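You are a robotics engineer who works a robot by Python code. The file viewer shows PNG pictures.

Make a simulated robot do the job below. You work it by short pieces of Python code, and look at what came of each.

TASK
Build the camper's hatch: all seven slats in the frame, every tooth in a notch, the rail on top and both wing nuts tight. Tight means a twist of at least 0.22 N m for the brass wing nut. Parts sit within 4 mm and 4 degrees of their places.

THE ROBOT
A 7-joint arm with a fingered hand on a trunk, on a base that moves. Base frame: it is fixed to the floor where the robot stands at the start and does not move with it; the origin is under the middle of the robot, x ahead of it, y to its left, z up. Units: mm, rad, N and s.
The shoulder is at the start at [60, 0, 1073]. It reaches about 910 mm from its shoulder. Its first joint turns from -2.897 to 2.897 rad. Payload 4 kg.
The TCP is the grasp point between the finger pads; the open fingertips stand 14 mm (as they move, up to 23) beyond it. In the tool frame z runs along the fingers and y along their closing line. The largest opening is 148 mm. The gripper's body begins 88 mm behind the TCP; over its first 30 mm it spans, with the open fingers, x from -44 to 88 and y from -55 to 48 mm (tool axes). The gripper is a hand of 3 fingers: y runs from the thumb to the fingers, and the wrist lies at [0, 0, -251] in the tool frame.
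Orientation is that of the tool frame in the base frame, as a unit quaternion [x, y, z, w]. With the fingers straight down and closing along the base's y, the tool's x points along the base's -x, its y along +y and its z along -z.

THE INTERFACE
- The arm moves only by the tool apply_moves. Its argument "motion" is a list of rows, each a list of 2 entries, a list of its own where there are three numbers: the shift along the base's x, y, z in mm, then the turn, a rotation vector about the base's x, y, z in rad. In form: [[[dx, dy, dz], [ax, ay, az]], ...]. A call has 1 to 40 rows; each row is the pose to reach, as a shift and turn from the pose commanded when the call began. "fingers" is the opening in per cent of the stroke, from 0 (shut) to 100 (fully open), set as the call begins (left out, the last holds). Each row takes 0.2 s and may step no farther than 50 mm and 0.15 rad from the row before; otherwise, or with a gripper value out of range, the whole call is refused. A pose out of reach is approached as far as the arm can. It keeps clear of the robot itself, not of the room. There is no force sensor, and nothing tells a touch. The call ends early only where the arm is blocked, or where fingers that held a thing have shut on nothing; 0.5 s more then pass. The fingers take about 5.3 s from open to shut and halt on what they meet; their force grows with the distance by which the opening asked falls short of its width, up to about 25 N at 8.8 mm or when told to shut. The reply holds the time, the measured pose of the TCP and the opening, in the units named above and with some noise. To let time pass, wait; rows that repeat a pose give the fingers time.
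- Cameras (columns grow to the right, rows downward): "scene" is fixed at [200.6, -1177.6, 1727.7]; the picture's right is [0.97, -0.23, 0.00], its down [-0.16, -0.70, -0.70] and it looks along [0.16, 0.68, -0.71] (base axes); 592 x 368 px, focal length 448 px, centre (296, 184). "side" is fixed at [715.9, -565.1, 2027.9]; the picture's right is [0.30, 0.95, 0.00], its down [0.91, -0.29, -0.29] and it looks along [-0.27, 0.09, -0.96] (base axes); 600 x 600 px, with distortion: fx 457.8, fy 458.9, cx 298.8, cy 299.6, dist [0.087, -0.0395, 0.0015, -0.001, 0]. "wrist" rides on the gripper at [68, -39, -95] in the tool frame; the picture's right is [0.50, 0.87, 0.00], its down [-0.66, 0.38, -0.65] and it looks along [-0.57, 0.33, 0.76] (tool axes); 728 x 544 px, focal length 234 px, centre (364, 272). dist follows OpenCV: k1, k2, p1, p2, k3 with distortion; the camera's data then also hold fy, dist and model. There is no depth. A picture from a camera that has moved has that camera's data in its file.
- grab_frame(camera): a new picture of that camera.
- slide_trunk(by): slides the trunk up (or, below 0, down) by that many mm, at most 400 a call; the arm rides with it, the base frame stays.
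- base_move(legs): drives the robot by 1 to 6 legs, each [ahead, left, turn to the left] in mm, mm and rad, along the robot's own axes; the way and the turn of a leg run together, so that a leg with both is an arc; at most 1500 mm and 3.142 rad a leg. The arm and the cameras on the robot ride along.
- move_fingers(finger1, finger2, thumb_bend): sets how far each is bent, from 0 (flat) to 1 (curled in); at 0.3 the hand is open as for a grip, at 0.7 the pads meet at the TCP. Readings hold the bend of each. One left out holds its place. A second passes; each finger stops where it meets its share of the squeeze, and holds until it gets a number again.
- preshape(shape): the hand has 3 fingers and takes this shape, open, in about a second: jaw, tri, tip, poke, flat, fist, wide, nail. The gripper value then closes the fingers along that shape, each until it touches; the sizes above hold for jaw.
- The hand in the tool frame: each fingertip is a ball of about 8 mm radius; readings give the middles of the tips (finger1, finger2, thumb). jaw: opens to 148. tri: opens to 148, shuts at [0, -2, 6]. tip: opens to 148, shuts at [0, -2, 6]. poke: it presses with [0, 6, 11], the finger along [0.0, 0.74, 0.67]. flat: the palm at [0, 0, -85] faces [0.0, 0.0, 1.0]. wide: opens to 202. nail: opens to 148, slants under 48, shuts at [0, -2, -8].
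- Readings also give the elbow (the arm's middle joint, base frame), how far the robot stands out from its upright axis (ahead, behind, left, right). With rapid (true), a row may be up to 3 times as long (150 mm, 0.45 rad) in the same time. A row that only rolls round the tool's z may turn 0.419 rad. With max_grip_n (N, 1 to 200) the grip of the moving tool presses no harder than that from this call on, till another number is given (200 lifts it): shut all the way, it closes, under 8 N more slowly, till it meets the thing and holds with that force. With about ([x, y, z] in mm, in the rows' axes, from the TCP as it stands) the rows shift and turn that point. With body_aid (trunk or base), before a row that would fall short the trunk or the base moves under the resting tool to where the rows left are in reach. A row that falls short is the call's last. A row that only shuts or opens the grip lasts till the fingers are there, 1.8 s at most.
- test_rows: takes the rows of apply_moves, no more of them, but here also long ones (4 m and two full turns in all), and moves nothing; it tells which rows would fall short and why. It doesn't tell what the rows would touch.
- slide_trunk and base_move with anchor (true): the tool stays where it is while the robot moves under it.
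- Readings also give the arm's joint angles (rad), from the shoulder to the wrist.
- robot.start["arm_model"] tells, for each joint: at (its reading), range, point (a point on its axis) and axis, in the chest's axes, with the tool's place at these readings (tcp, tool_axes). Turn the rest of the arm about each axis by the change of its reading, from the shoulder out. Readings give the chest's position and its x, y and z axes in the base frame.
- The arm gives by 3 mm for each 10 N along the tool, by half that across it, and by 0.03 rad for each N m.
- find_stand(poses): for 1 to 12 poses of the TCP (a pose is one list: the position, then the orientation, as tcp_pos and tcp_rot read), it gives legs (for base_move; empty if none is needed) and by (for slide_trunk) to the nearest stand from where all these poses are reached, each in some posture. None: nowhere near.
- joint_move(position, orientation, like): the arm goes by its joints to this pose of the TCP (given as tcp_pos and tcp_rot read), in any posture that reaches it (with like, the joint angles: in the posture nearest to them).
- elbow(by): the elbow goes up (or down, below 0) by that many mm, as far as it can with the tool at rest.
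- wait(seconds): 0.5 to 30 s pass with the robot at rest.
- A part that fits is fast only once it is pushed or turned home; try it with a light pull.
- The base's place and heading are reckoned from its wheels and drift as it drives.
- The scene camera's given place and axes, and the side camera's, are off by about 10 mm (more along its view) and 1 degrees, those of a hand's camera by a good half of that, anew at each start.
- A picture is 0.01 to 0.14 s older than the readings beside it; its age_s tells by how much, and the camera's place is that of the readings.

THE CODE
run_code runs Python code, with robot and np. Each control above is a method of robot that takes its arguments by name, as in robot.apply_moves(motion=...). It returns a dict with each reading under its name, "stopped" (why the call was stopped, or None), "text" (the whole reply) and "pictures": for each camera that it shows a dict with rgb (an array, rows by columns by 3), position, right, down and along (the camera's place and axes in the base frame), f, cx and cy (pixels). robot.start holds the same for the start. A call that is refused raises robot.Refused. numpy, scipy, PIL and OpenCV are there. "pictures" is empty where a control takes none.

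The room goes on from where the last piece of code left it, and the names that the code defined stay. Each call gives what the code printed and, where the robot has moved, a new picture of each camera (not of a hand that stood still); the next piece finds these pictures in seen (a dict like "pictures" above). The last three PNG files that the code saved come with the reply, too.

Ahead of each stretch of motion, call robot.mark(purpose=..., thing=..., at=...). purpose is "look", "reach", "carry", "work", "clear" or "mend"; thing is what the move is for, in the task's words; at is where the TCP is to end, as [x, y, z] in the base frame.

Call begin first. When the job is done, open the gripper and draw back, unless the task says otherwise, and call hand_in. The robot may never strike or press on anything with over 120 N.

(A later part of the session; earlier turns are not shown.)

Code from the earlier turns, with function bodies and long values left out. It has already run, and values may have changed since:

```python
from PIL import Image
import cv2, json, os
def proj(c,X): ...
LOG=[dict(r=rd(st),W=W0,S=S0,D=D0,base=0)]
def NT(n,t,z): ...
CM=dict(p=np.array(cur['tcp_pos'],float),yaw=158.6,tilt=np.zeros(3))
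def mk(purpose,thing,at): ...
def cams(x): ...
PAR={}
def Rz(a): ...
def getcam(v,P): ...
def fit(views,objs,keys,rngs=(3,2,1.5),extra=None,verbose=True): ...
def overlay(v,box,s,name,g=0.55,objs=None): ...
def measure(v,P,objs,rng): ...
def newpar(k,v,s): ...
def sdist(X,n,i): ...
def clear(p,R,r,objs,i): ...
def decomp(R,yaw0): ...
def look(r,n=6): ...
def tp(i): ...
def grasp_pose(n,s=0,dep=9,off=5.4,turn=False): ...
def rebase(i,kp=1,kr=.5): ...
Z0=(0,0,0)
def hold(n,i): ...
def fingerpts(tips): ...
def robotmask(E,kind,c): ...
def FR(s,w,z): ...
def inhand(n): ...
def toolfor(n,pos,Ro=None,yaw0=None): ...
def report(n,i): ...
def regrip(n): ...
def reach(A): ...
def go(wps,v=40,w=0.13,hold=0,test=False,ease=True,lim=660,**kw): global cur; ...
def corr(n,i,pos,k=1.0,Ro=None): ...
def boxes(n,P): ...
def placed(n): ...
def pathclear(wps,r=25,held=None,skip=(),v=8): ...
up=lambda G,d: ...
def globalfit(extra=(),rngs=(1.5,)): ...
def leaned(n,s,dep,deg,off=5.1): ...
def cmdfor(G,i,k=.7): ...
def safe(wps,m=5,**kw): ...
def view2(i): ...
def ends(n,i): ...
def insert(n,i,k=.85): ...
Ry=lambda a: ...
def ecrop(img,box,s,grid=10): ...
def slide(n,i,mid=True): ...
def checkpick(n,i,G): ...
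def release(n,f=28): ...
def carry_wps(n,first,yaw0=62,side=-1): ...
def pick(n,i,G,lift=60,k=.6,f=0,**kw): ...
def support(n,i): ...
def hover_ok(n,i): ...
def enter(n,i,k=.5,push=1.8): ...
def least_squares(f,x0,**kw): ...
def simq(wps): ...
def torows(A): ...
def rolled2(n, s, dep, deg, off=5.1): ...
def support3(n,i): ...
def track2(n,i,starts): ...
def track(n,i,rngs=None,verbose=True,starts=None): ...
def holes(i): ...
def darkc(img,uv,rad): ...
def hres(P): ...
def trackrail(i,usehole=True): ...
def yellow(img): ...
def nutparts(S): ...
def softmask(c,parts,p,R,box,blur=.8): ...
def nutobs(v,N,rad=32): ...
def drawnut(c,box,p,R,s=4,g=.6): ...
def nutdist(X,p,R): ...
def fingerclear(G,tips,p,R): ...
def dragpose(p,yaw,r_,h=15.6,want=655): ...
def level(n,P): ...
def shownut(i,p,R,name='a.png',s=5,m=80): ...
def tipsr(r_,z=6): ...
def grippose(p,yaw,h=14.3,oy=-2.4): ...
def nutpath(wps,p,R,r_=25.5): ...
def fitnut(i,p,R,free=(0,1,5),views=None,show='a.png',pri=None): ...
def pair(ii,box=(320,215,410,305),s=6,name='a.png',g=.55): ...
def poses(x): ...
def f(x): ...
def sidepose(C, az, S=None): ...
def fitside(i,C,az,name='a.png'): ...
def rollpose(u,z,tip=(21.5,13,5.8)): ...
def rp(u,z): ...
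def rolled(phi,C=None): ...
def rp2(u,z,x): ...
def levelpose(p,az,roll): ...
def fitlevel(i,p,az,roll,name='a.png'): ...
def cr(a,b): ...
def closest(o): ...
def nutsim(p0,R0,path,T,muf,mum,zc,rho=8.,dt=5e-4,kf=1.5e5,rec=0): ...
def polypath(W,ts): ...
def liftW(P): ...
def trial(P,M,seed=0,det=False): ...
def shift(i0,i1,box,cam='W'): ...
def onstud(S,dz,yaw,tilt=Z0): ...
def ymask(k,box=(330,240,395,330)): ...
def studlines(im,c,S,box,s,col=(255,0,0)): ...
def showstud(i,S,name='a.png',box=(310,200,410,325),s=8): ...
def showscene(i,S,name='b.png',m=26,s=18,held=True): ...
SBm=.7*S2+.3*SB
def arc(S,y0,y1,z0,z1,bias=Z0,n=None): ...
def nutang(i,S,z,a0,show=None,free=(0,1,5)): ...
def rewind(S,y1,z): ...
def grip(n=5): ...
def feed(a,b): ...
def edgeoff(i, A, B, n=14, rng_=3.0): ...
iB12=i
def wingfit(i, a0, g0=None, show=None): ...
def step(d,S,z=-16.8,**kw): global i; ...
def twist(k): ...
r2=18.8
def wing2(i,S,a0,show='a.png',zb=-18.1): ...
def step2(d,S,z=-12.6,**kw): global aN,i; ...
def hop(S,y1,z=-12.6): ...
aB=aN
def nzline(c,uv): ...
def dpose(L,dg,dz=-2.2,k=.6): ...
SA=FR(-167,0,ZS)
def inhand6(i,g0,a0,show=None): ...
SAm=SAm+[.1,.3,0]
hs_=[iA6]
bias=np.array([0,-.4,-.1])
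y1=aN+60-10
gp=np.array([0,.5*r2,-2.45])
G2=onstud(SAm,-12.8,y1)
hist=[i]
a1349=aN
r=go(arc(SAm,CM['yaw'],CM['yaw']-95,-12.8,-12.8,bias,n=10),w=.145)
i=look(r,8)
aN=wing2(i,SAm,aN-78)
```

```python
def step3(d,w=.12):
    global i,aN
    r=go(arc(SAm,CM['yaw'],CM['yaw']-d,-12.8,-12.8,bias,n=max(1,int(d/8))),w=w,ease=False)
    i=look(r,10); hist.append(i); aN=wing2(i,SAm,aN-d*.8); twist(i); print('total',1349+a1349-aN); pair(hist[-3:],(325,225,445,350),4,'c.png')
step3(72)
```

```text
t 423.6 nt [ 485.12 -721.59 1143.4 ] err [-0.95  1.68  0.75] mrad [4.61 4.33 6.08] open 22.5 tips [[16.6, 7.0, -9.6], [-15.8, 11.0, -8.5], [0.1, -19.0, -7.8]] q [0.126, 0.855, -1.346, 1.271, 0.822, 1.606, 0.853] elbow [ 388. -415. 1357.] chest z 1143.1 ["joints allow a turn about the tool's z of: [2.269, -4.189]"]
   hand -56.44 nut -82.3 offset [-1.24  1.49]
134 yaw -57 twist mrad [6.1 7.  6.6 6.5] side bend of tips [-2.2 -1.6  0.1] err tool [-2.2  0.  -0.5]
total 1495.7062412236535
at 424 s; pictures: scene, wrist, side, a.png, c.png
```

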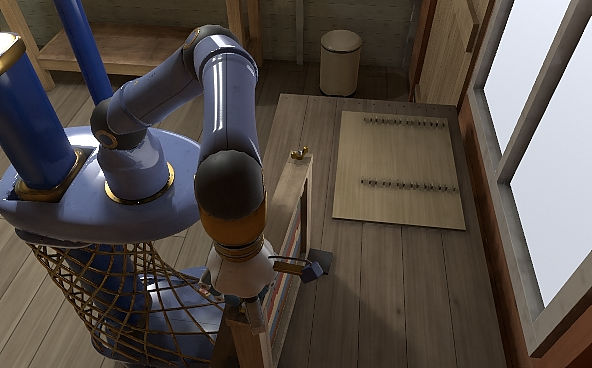

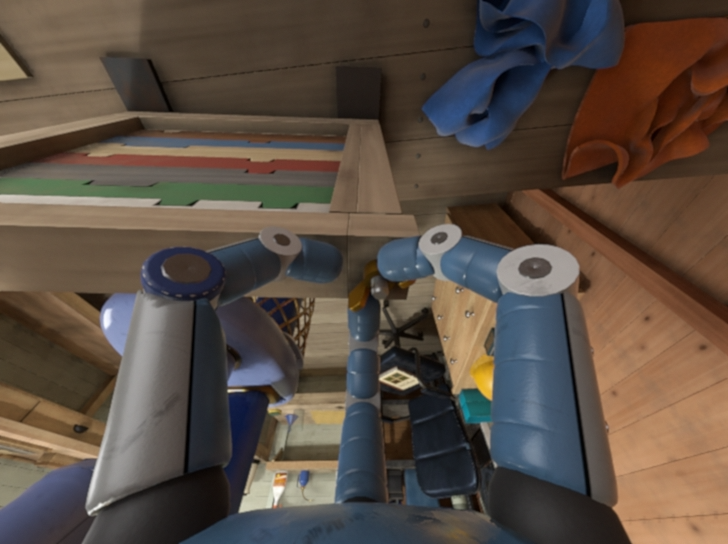

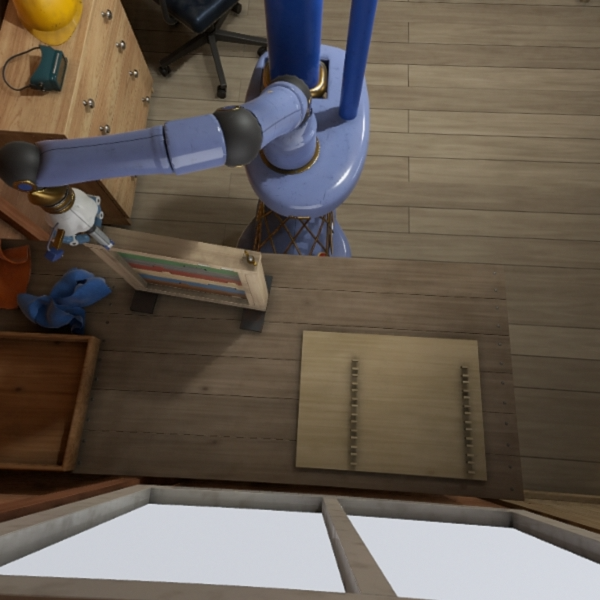

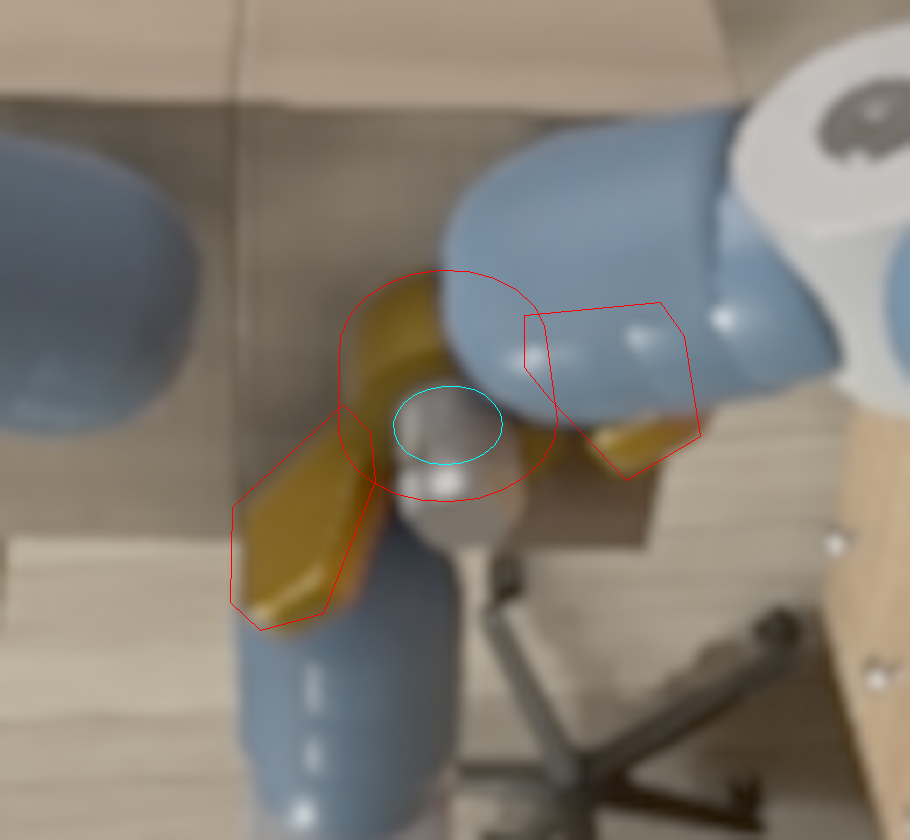

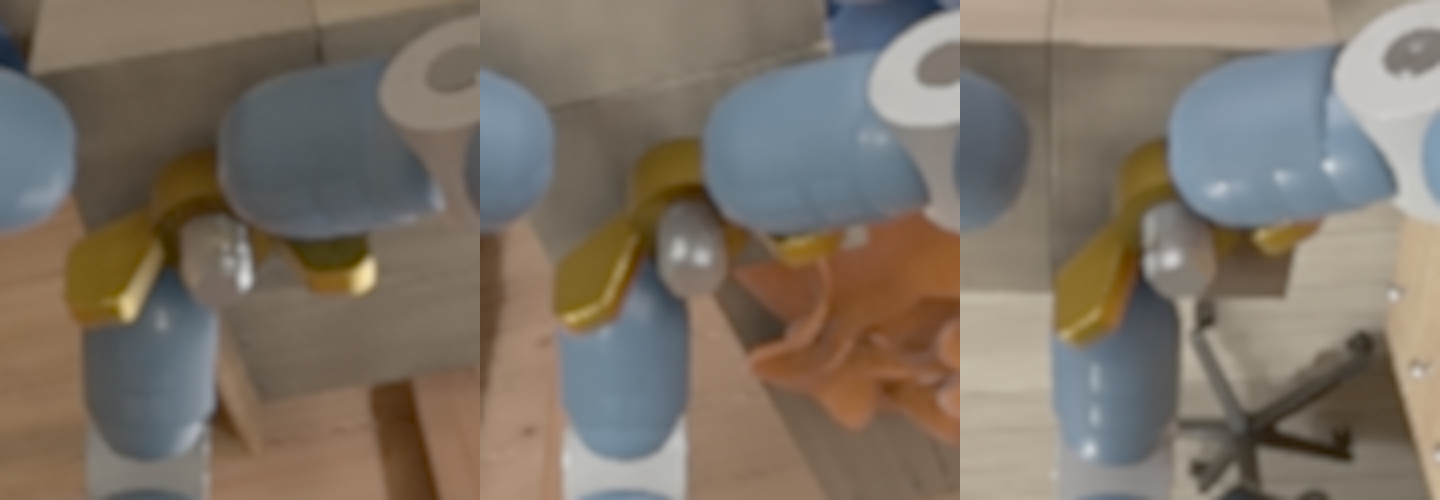

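```python
gp=gp+[.5,-.3,0]
step3(48,.1)
```

```text
t 426.1 nt [ 491.63 -729.71 1142.7 ] err [ 1.19 -1.23  0.05] mrad [ 3.17  2.44 20.3 ] open 22.2 tips [[18.0, 4.9, -8.1], [-16.8, 12.9, -7.8], [0.1, -19.0, -7.8]] q [0.14, 0.956, -1.471, 1.229, 0.958, 1.691, 1.63] elbow [ 405. -421. 1337.] chest z 1144.0 ["joints allow a turn about the tool's z of: [1.396, -5.061]"]
   hand -103.66 nut -119.5 offset [-0.1   1.21]
135 yaw -105 twist mrad [20.3 18.9 20.8 20.1] side bend of tips [-4.8 -2.8  0.1] err tool [-0.4 -0.1 -0.1]
total 1532.9182049644296
at 426 s; pictures: scene, wrist, side, a.png, c.png
```

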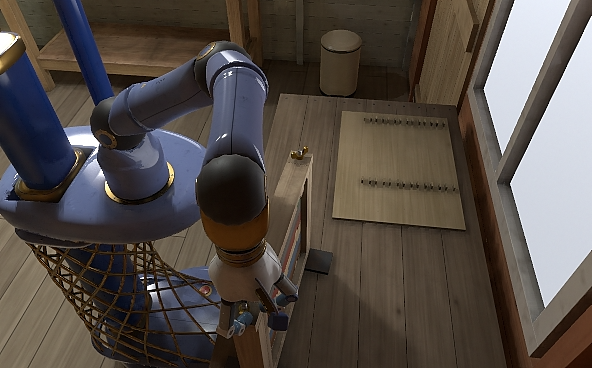

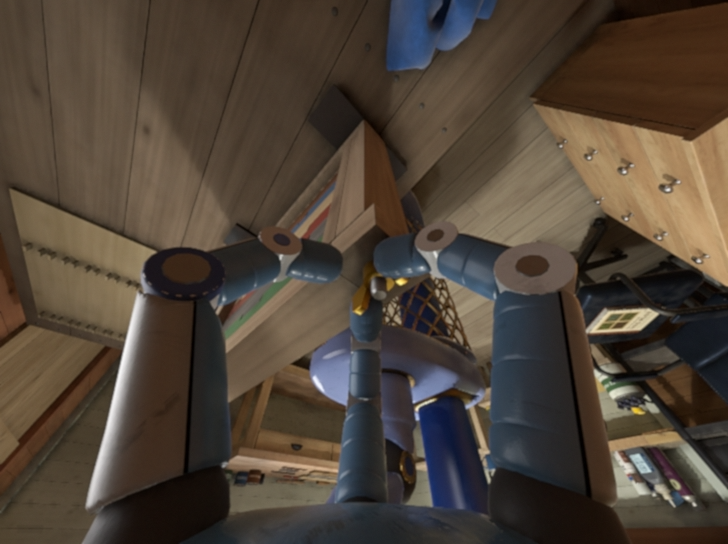

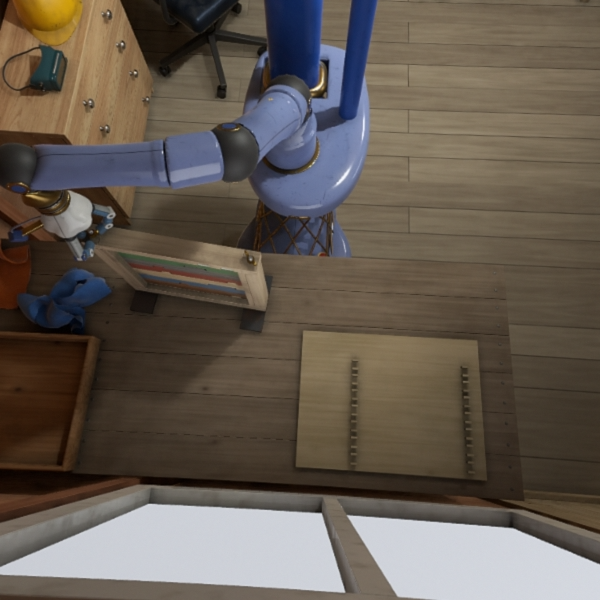

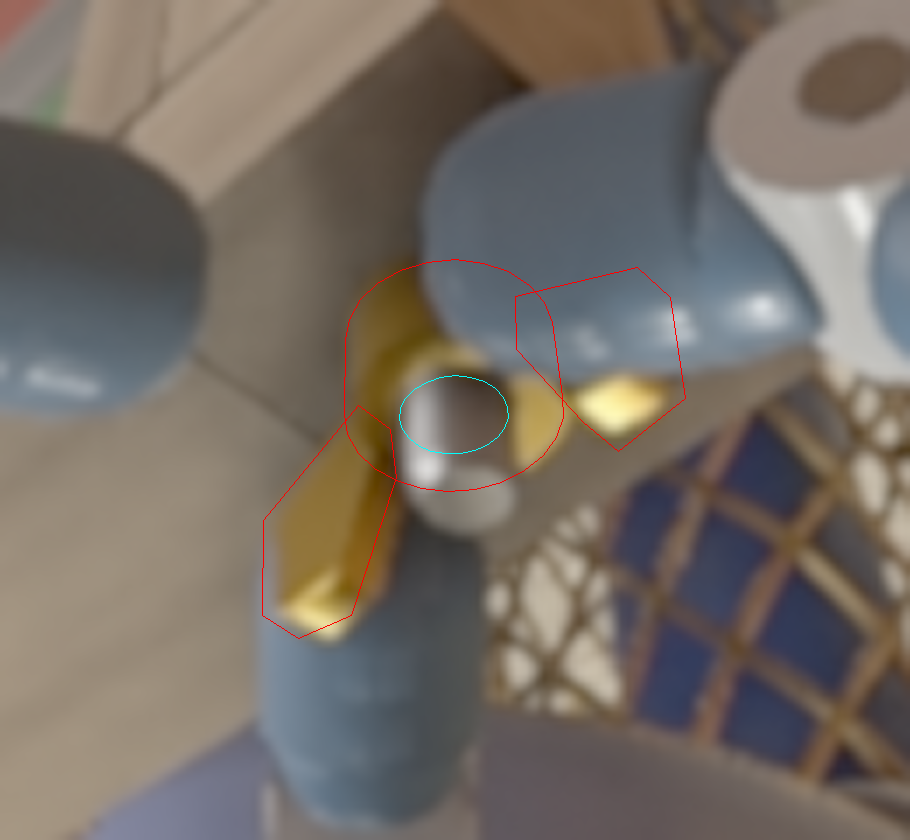

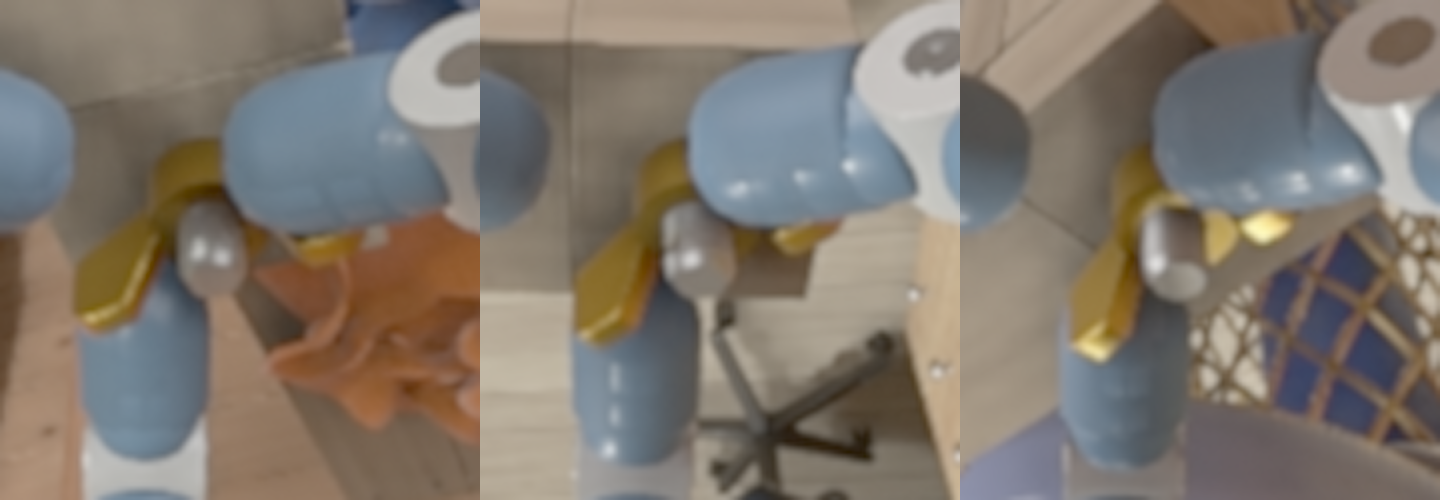

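```python
step3(12,.08)
```

```text
t 427.2 nt [ 490.43 -731.34 1142.2 ] err [ 0.07 -0.52 -0.45] mrad [ 3.41  2.1  28.74] open 22.2 tips [[18.0, 4.9, -8.1], [-16.8, 12.9, -7.8], [0.1, -19.0, -7.8]] q [0.143, 0.972, -1.491, 1.22, 0.977, 1.705, 1.824] elbow [ 403. -424. 1335.] chest z 1144.0 ["joints allow a turn about the tool's z of: [1.222, -5.236]"]
   hand -115.14 nut -130.9 offset [0.99 2.33]
136 yaw -117 twist mrad [28.7 29.7 28.9 29.1] side bend of tips [-4.8 -2.8  0.1] err tool [-0.8 -0.5 -0.4]
total 1544.3178948949353
at 427 s; pictures: scene, wrist, side, a.png, c.png
```

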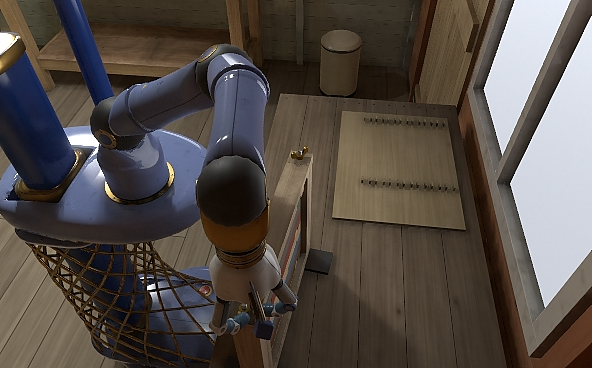

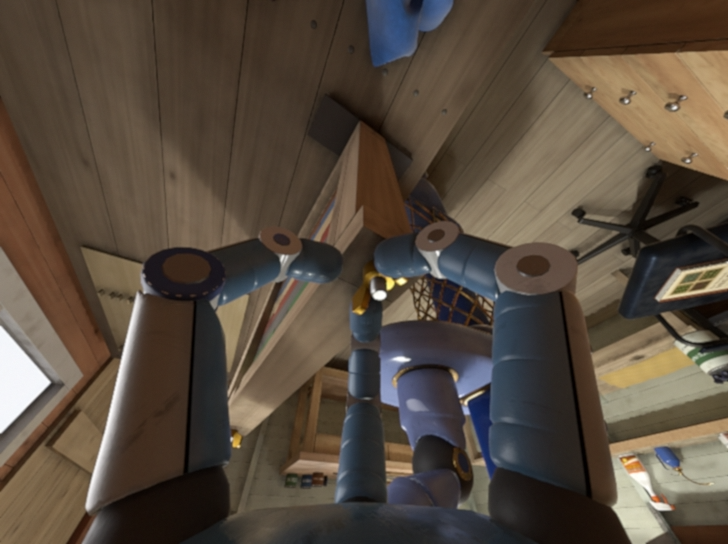

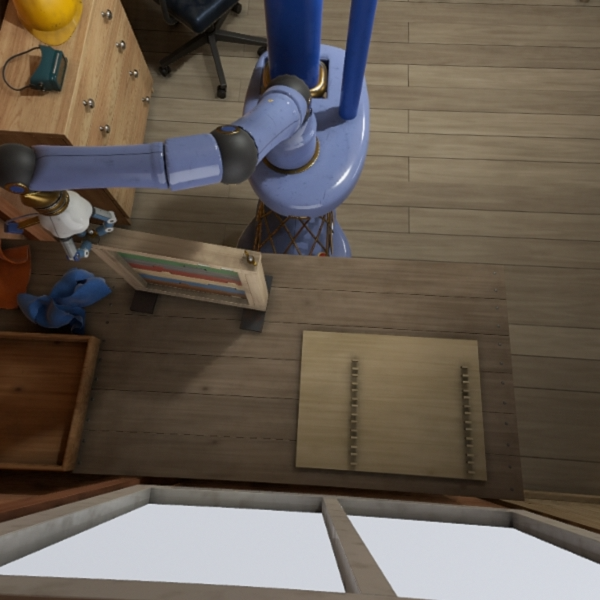

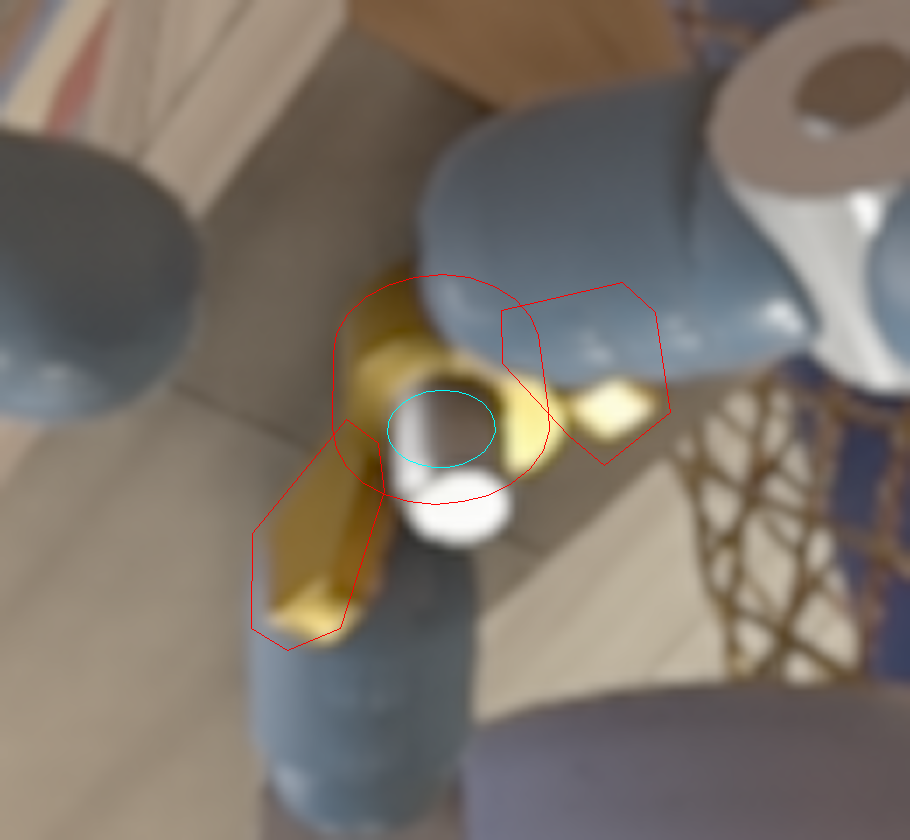

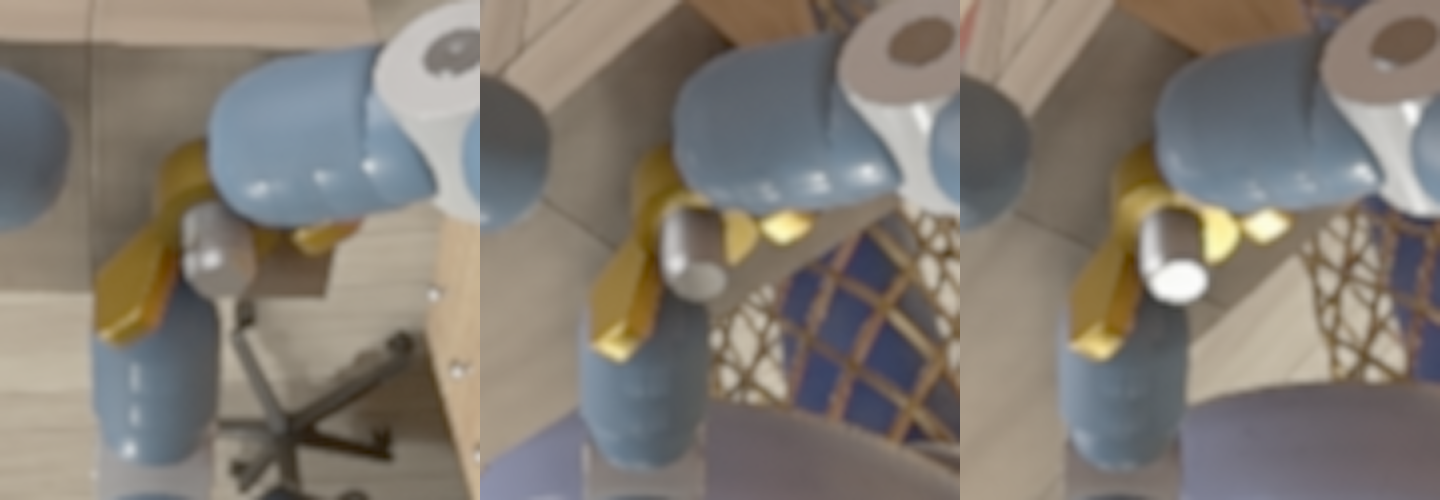

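```python
aA=aN; y0=CM['yaw']; E_=NT(400,-650,1300); mk('clear','wing nut',E_)
r=go([(onstud(SAm,-12.4,y0+14)[0]+bias,y0+14,Z0),(onstud(SAm,0,y0+30)[0]+bias,y0+30,Z0),(onstud(SAm,35,y0+42)[0],y0+42,Z0)],v=25,w=.14,fingers=28)
i=look(r,10); iE1=i; wing2(i,SAm,aA,'a.png')
wps=[(NT(465,-712,1255),y0+56,Z0),(E_,y0+75,Z0)]; go(wps,test=True)
r=go(wps,v=18,fingers=100)
```

```text
t 429.4 nt [ 487.52 -722.28 1190.5 ] err [ 0.26  2.06 -0.05] mrad [ 4.39 -0.84  1.48] open 41.2 tips [[24.6, 14.4, -7.7], [-25.2, 14.8, -8.2], [0.3, -29.3, -7.9]] q [0.178, 0.857, -1.414, 1.114, 0.862, 1.758, 1.196] elbow [ 382. -424. 1359.] chest z 1143.1 ["joints allow a turn about the tool's z of: [1.92, -4.538]"]
   hand -74.68 nut -127.1 offset [0.43 0.3 ]
7 reach 613.0 every row is in reach
fingertips at the last pose, as now bent (base frame): [[153.0, -775.0, 1308.0], [116.0, -742.0, 1308.0], [163.0, -727.0, 1308.0]]
t 432.1 nt [ 400.08 -650.02 1302.3 ] err [ 0.07 -0.04  2.3 ] mrad [ 1.15 -2.58  2.12] open 148.0 tips [[71.2, 41.0, 6.1], [-70.9, 41.5, 6.5], [0.0, -82.4, 6.3]] q [-0.11, 0.45, -1.477, 1.26, 0.466, 1.812, 0.684] elbow [ 287. -364. 1444.] chest z 1143.1 ["joints allow a turn about the tool's z of: [2.618, -4.014]"]
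at 432 s; pictures: scene, wrist, side, a.png
```

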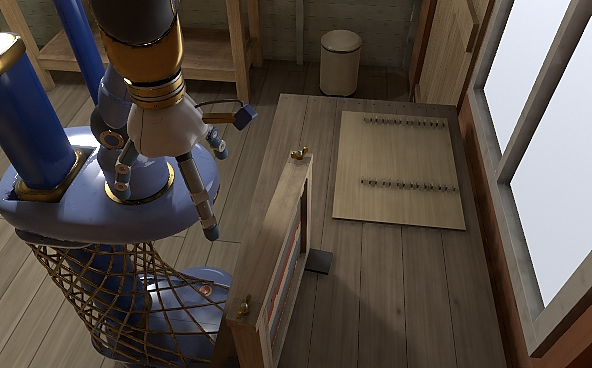

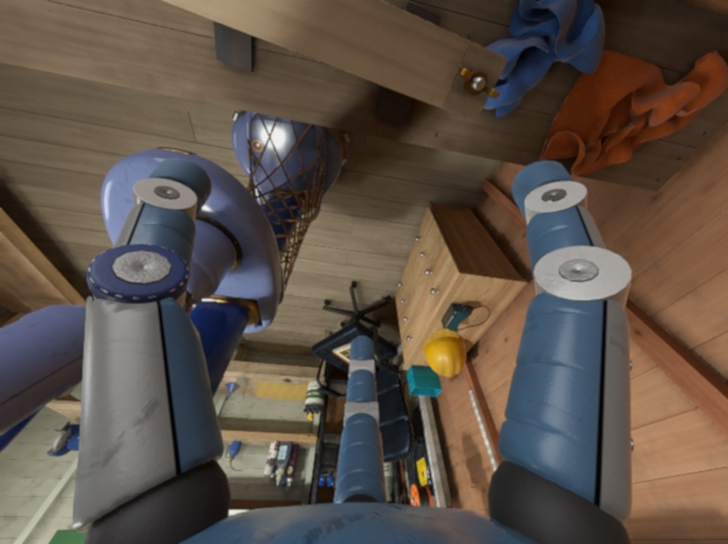

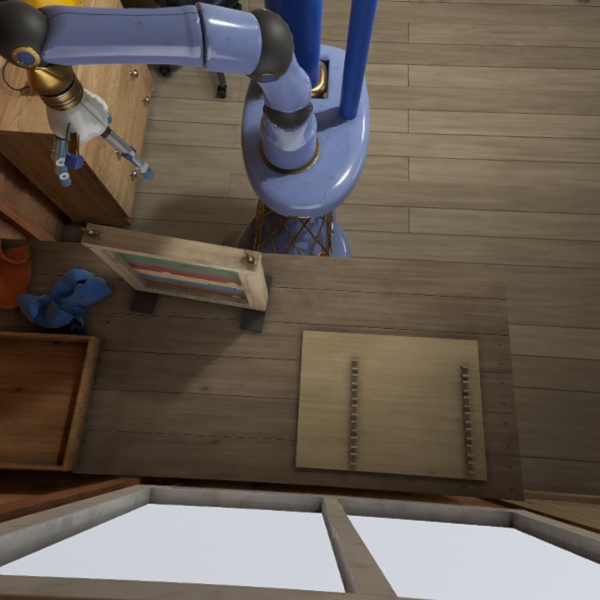

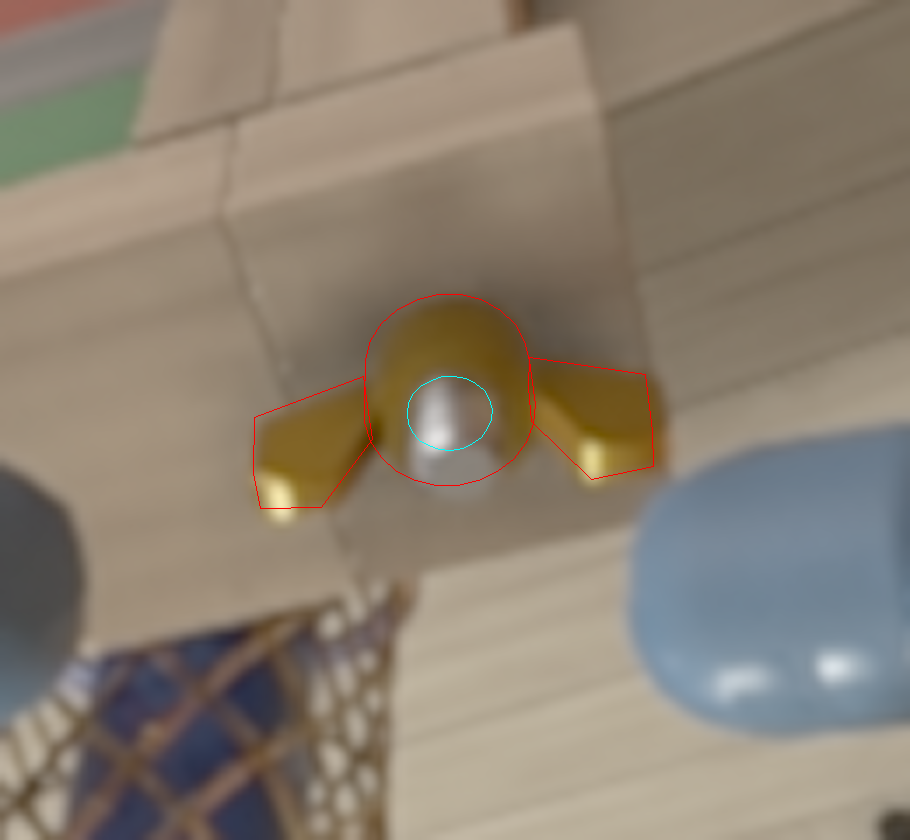

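```python
i=look(r,16)
pB,RB=fitnut(i,SBm-[0,0,18.1],Rz(np.radians(aB)),views=[('S',i),('D',i)],pri=[1,1,5],show=None); print('nut 1',aB,np.degrees(np.arctan2(RB[1,0],RB[0,0])))
cs=getcam(('S',i),PAR); ims=[]
for S_,a_ in ((SBm,aB),(SA,-127)):
    u=proj(cs,S_-[0,0,8])[0].astype(int); ims.append(drawnut(cs,(u[0]-22,u[1]-22,u[0]+22,u[1]+22),S_-[0,0,18.1],Rz(np.radians(a_)),12))
Image.fromarray(np.hstack(ims)).save('a.png')
def face(v,dx=0):
    c=getcam(v,PAR); ss,zz=np.meshgrid(np.arange(-190,190,.45),np.arange(1165,850,-.45)); O=FR(0,-7.3,0)+dx; e=FR(1,-7.3,0)-FR(0,-7.3,0); X=O+ss.reshape(-1,1)*e+zz.reshape(-1,1)*np.array([0,0,1.]); uv=(proj(c,X)-.5).reshape(*ss.shape,2).astype(np.float32)
    return (255*(cv2.remap(c['rgb'].astype(np.float32),uv[...,0],uv[...,1],cv2.INTER_CUBIC).clip(0,255)/255)**.7).astype(np.uint8)
Image.fromarray(np.hstack([face(('W',134),SAm-SA),face(('D',i))])).save('b.png')
Image.fromarray(np.hstack([LOG[0]['D']['rgb'],LOG[i]['D']['rgb']]).clip(0,255).astype(np.uint8)).save('c.png')
```

```text
fit [0.57 0.08 0.93] cost 33.3 32.2
nut 1 17.14321905162871 19.795040776147005
at 432 s; pictures: a.png, b.png, c.png
```

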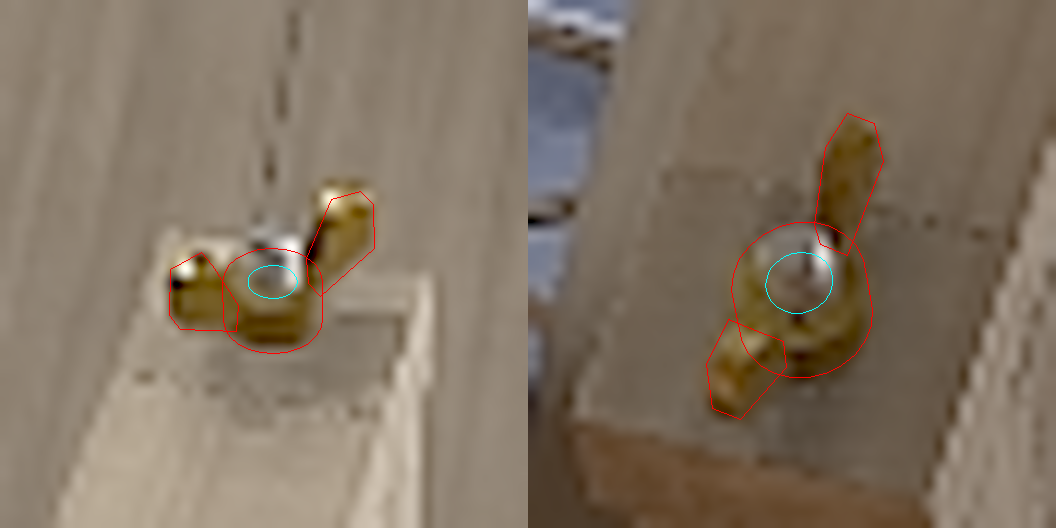

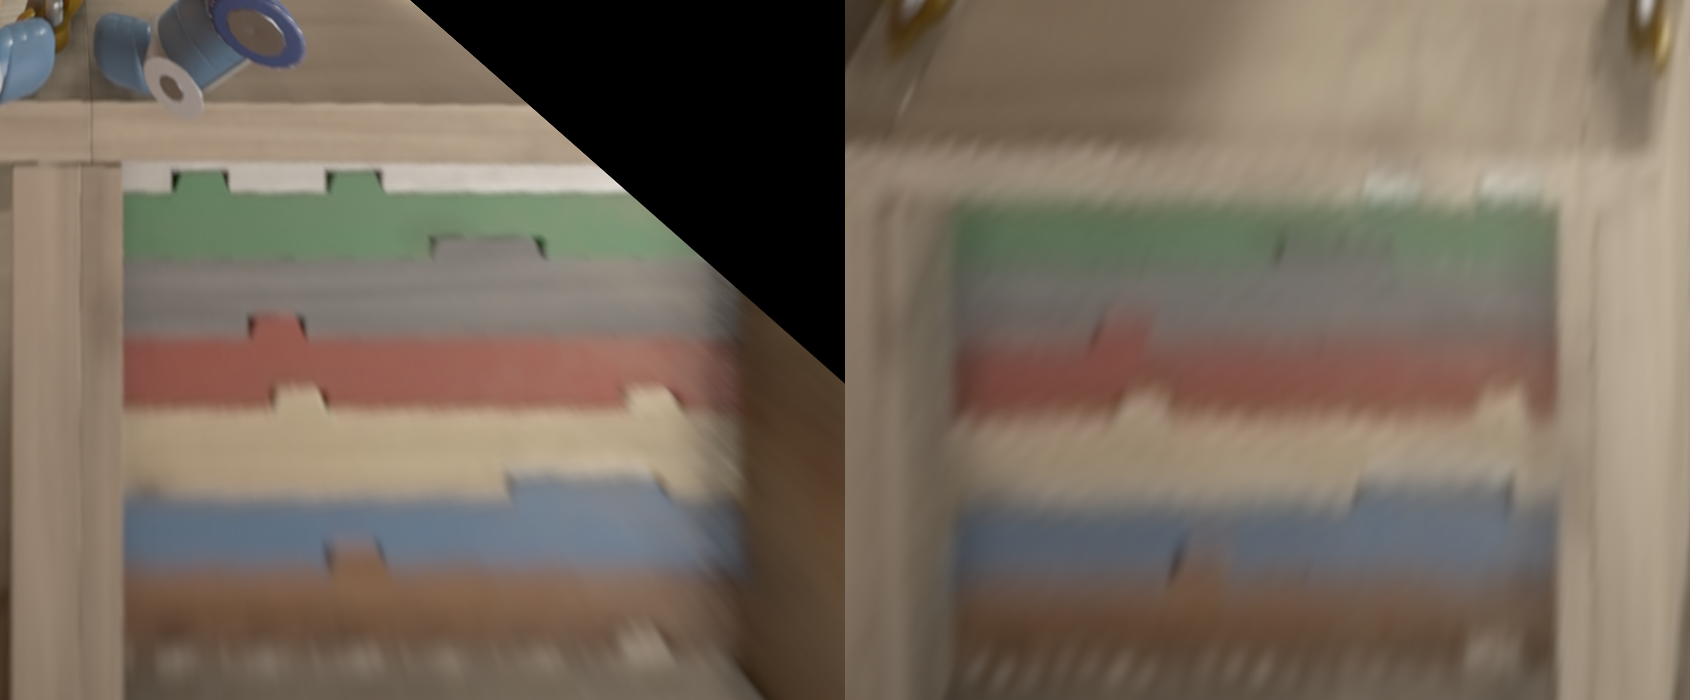

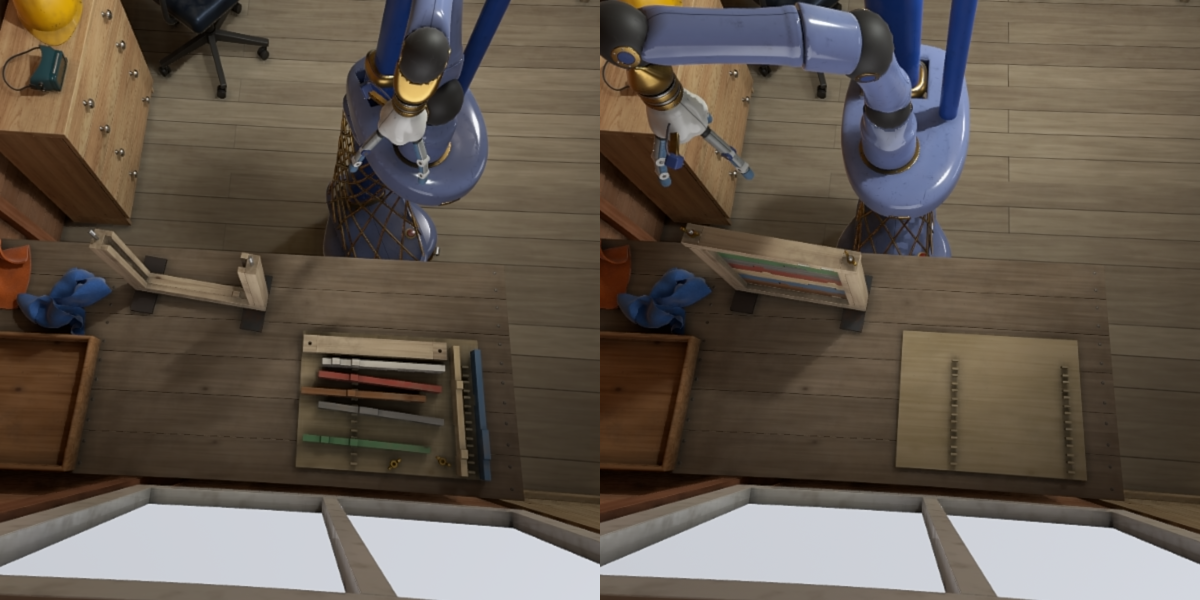

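Request:
hand_in()

```text
Handed in.
```

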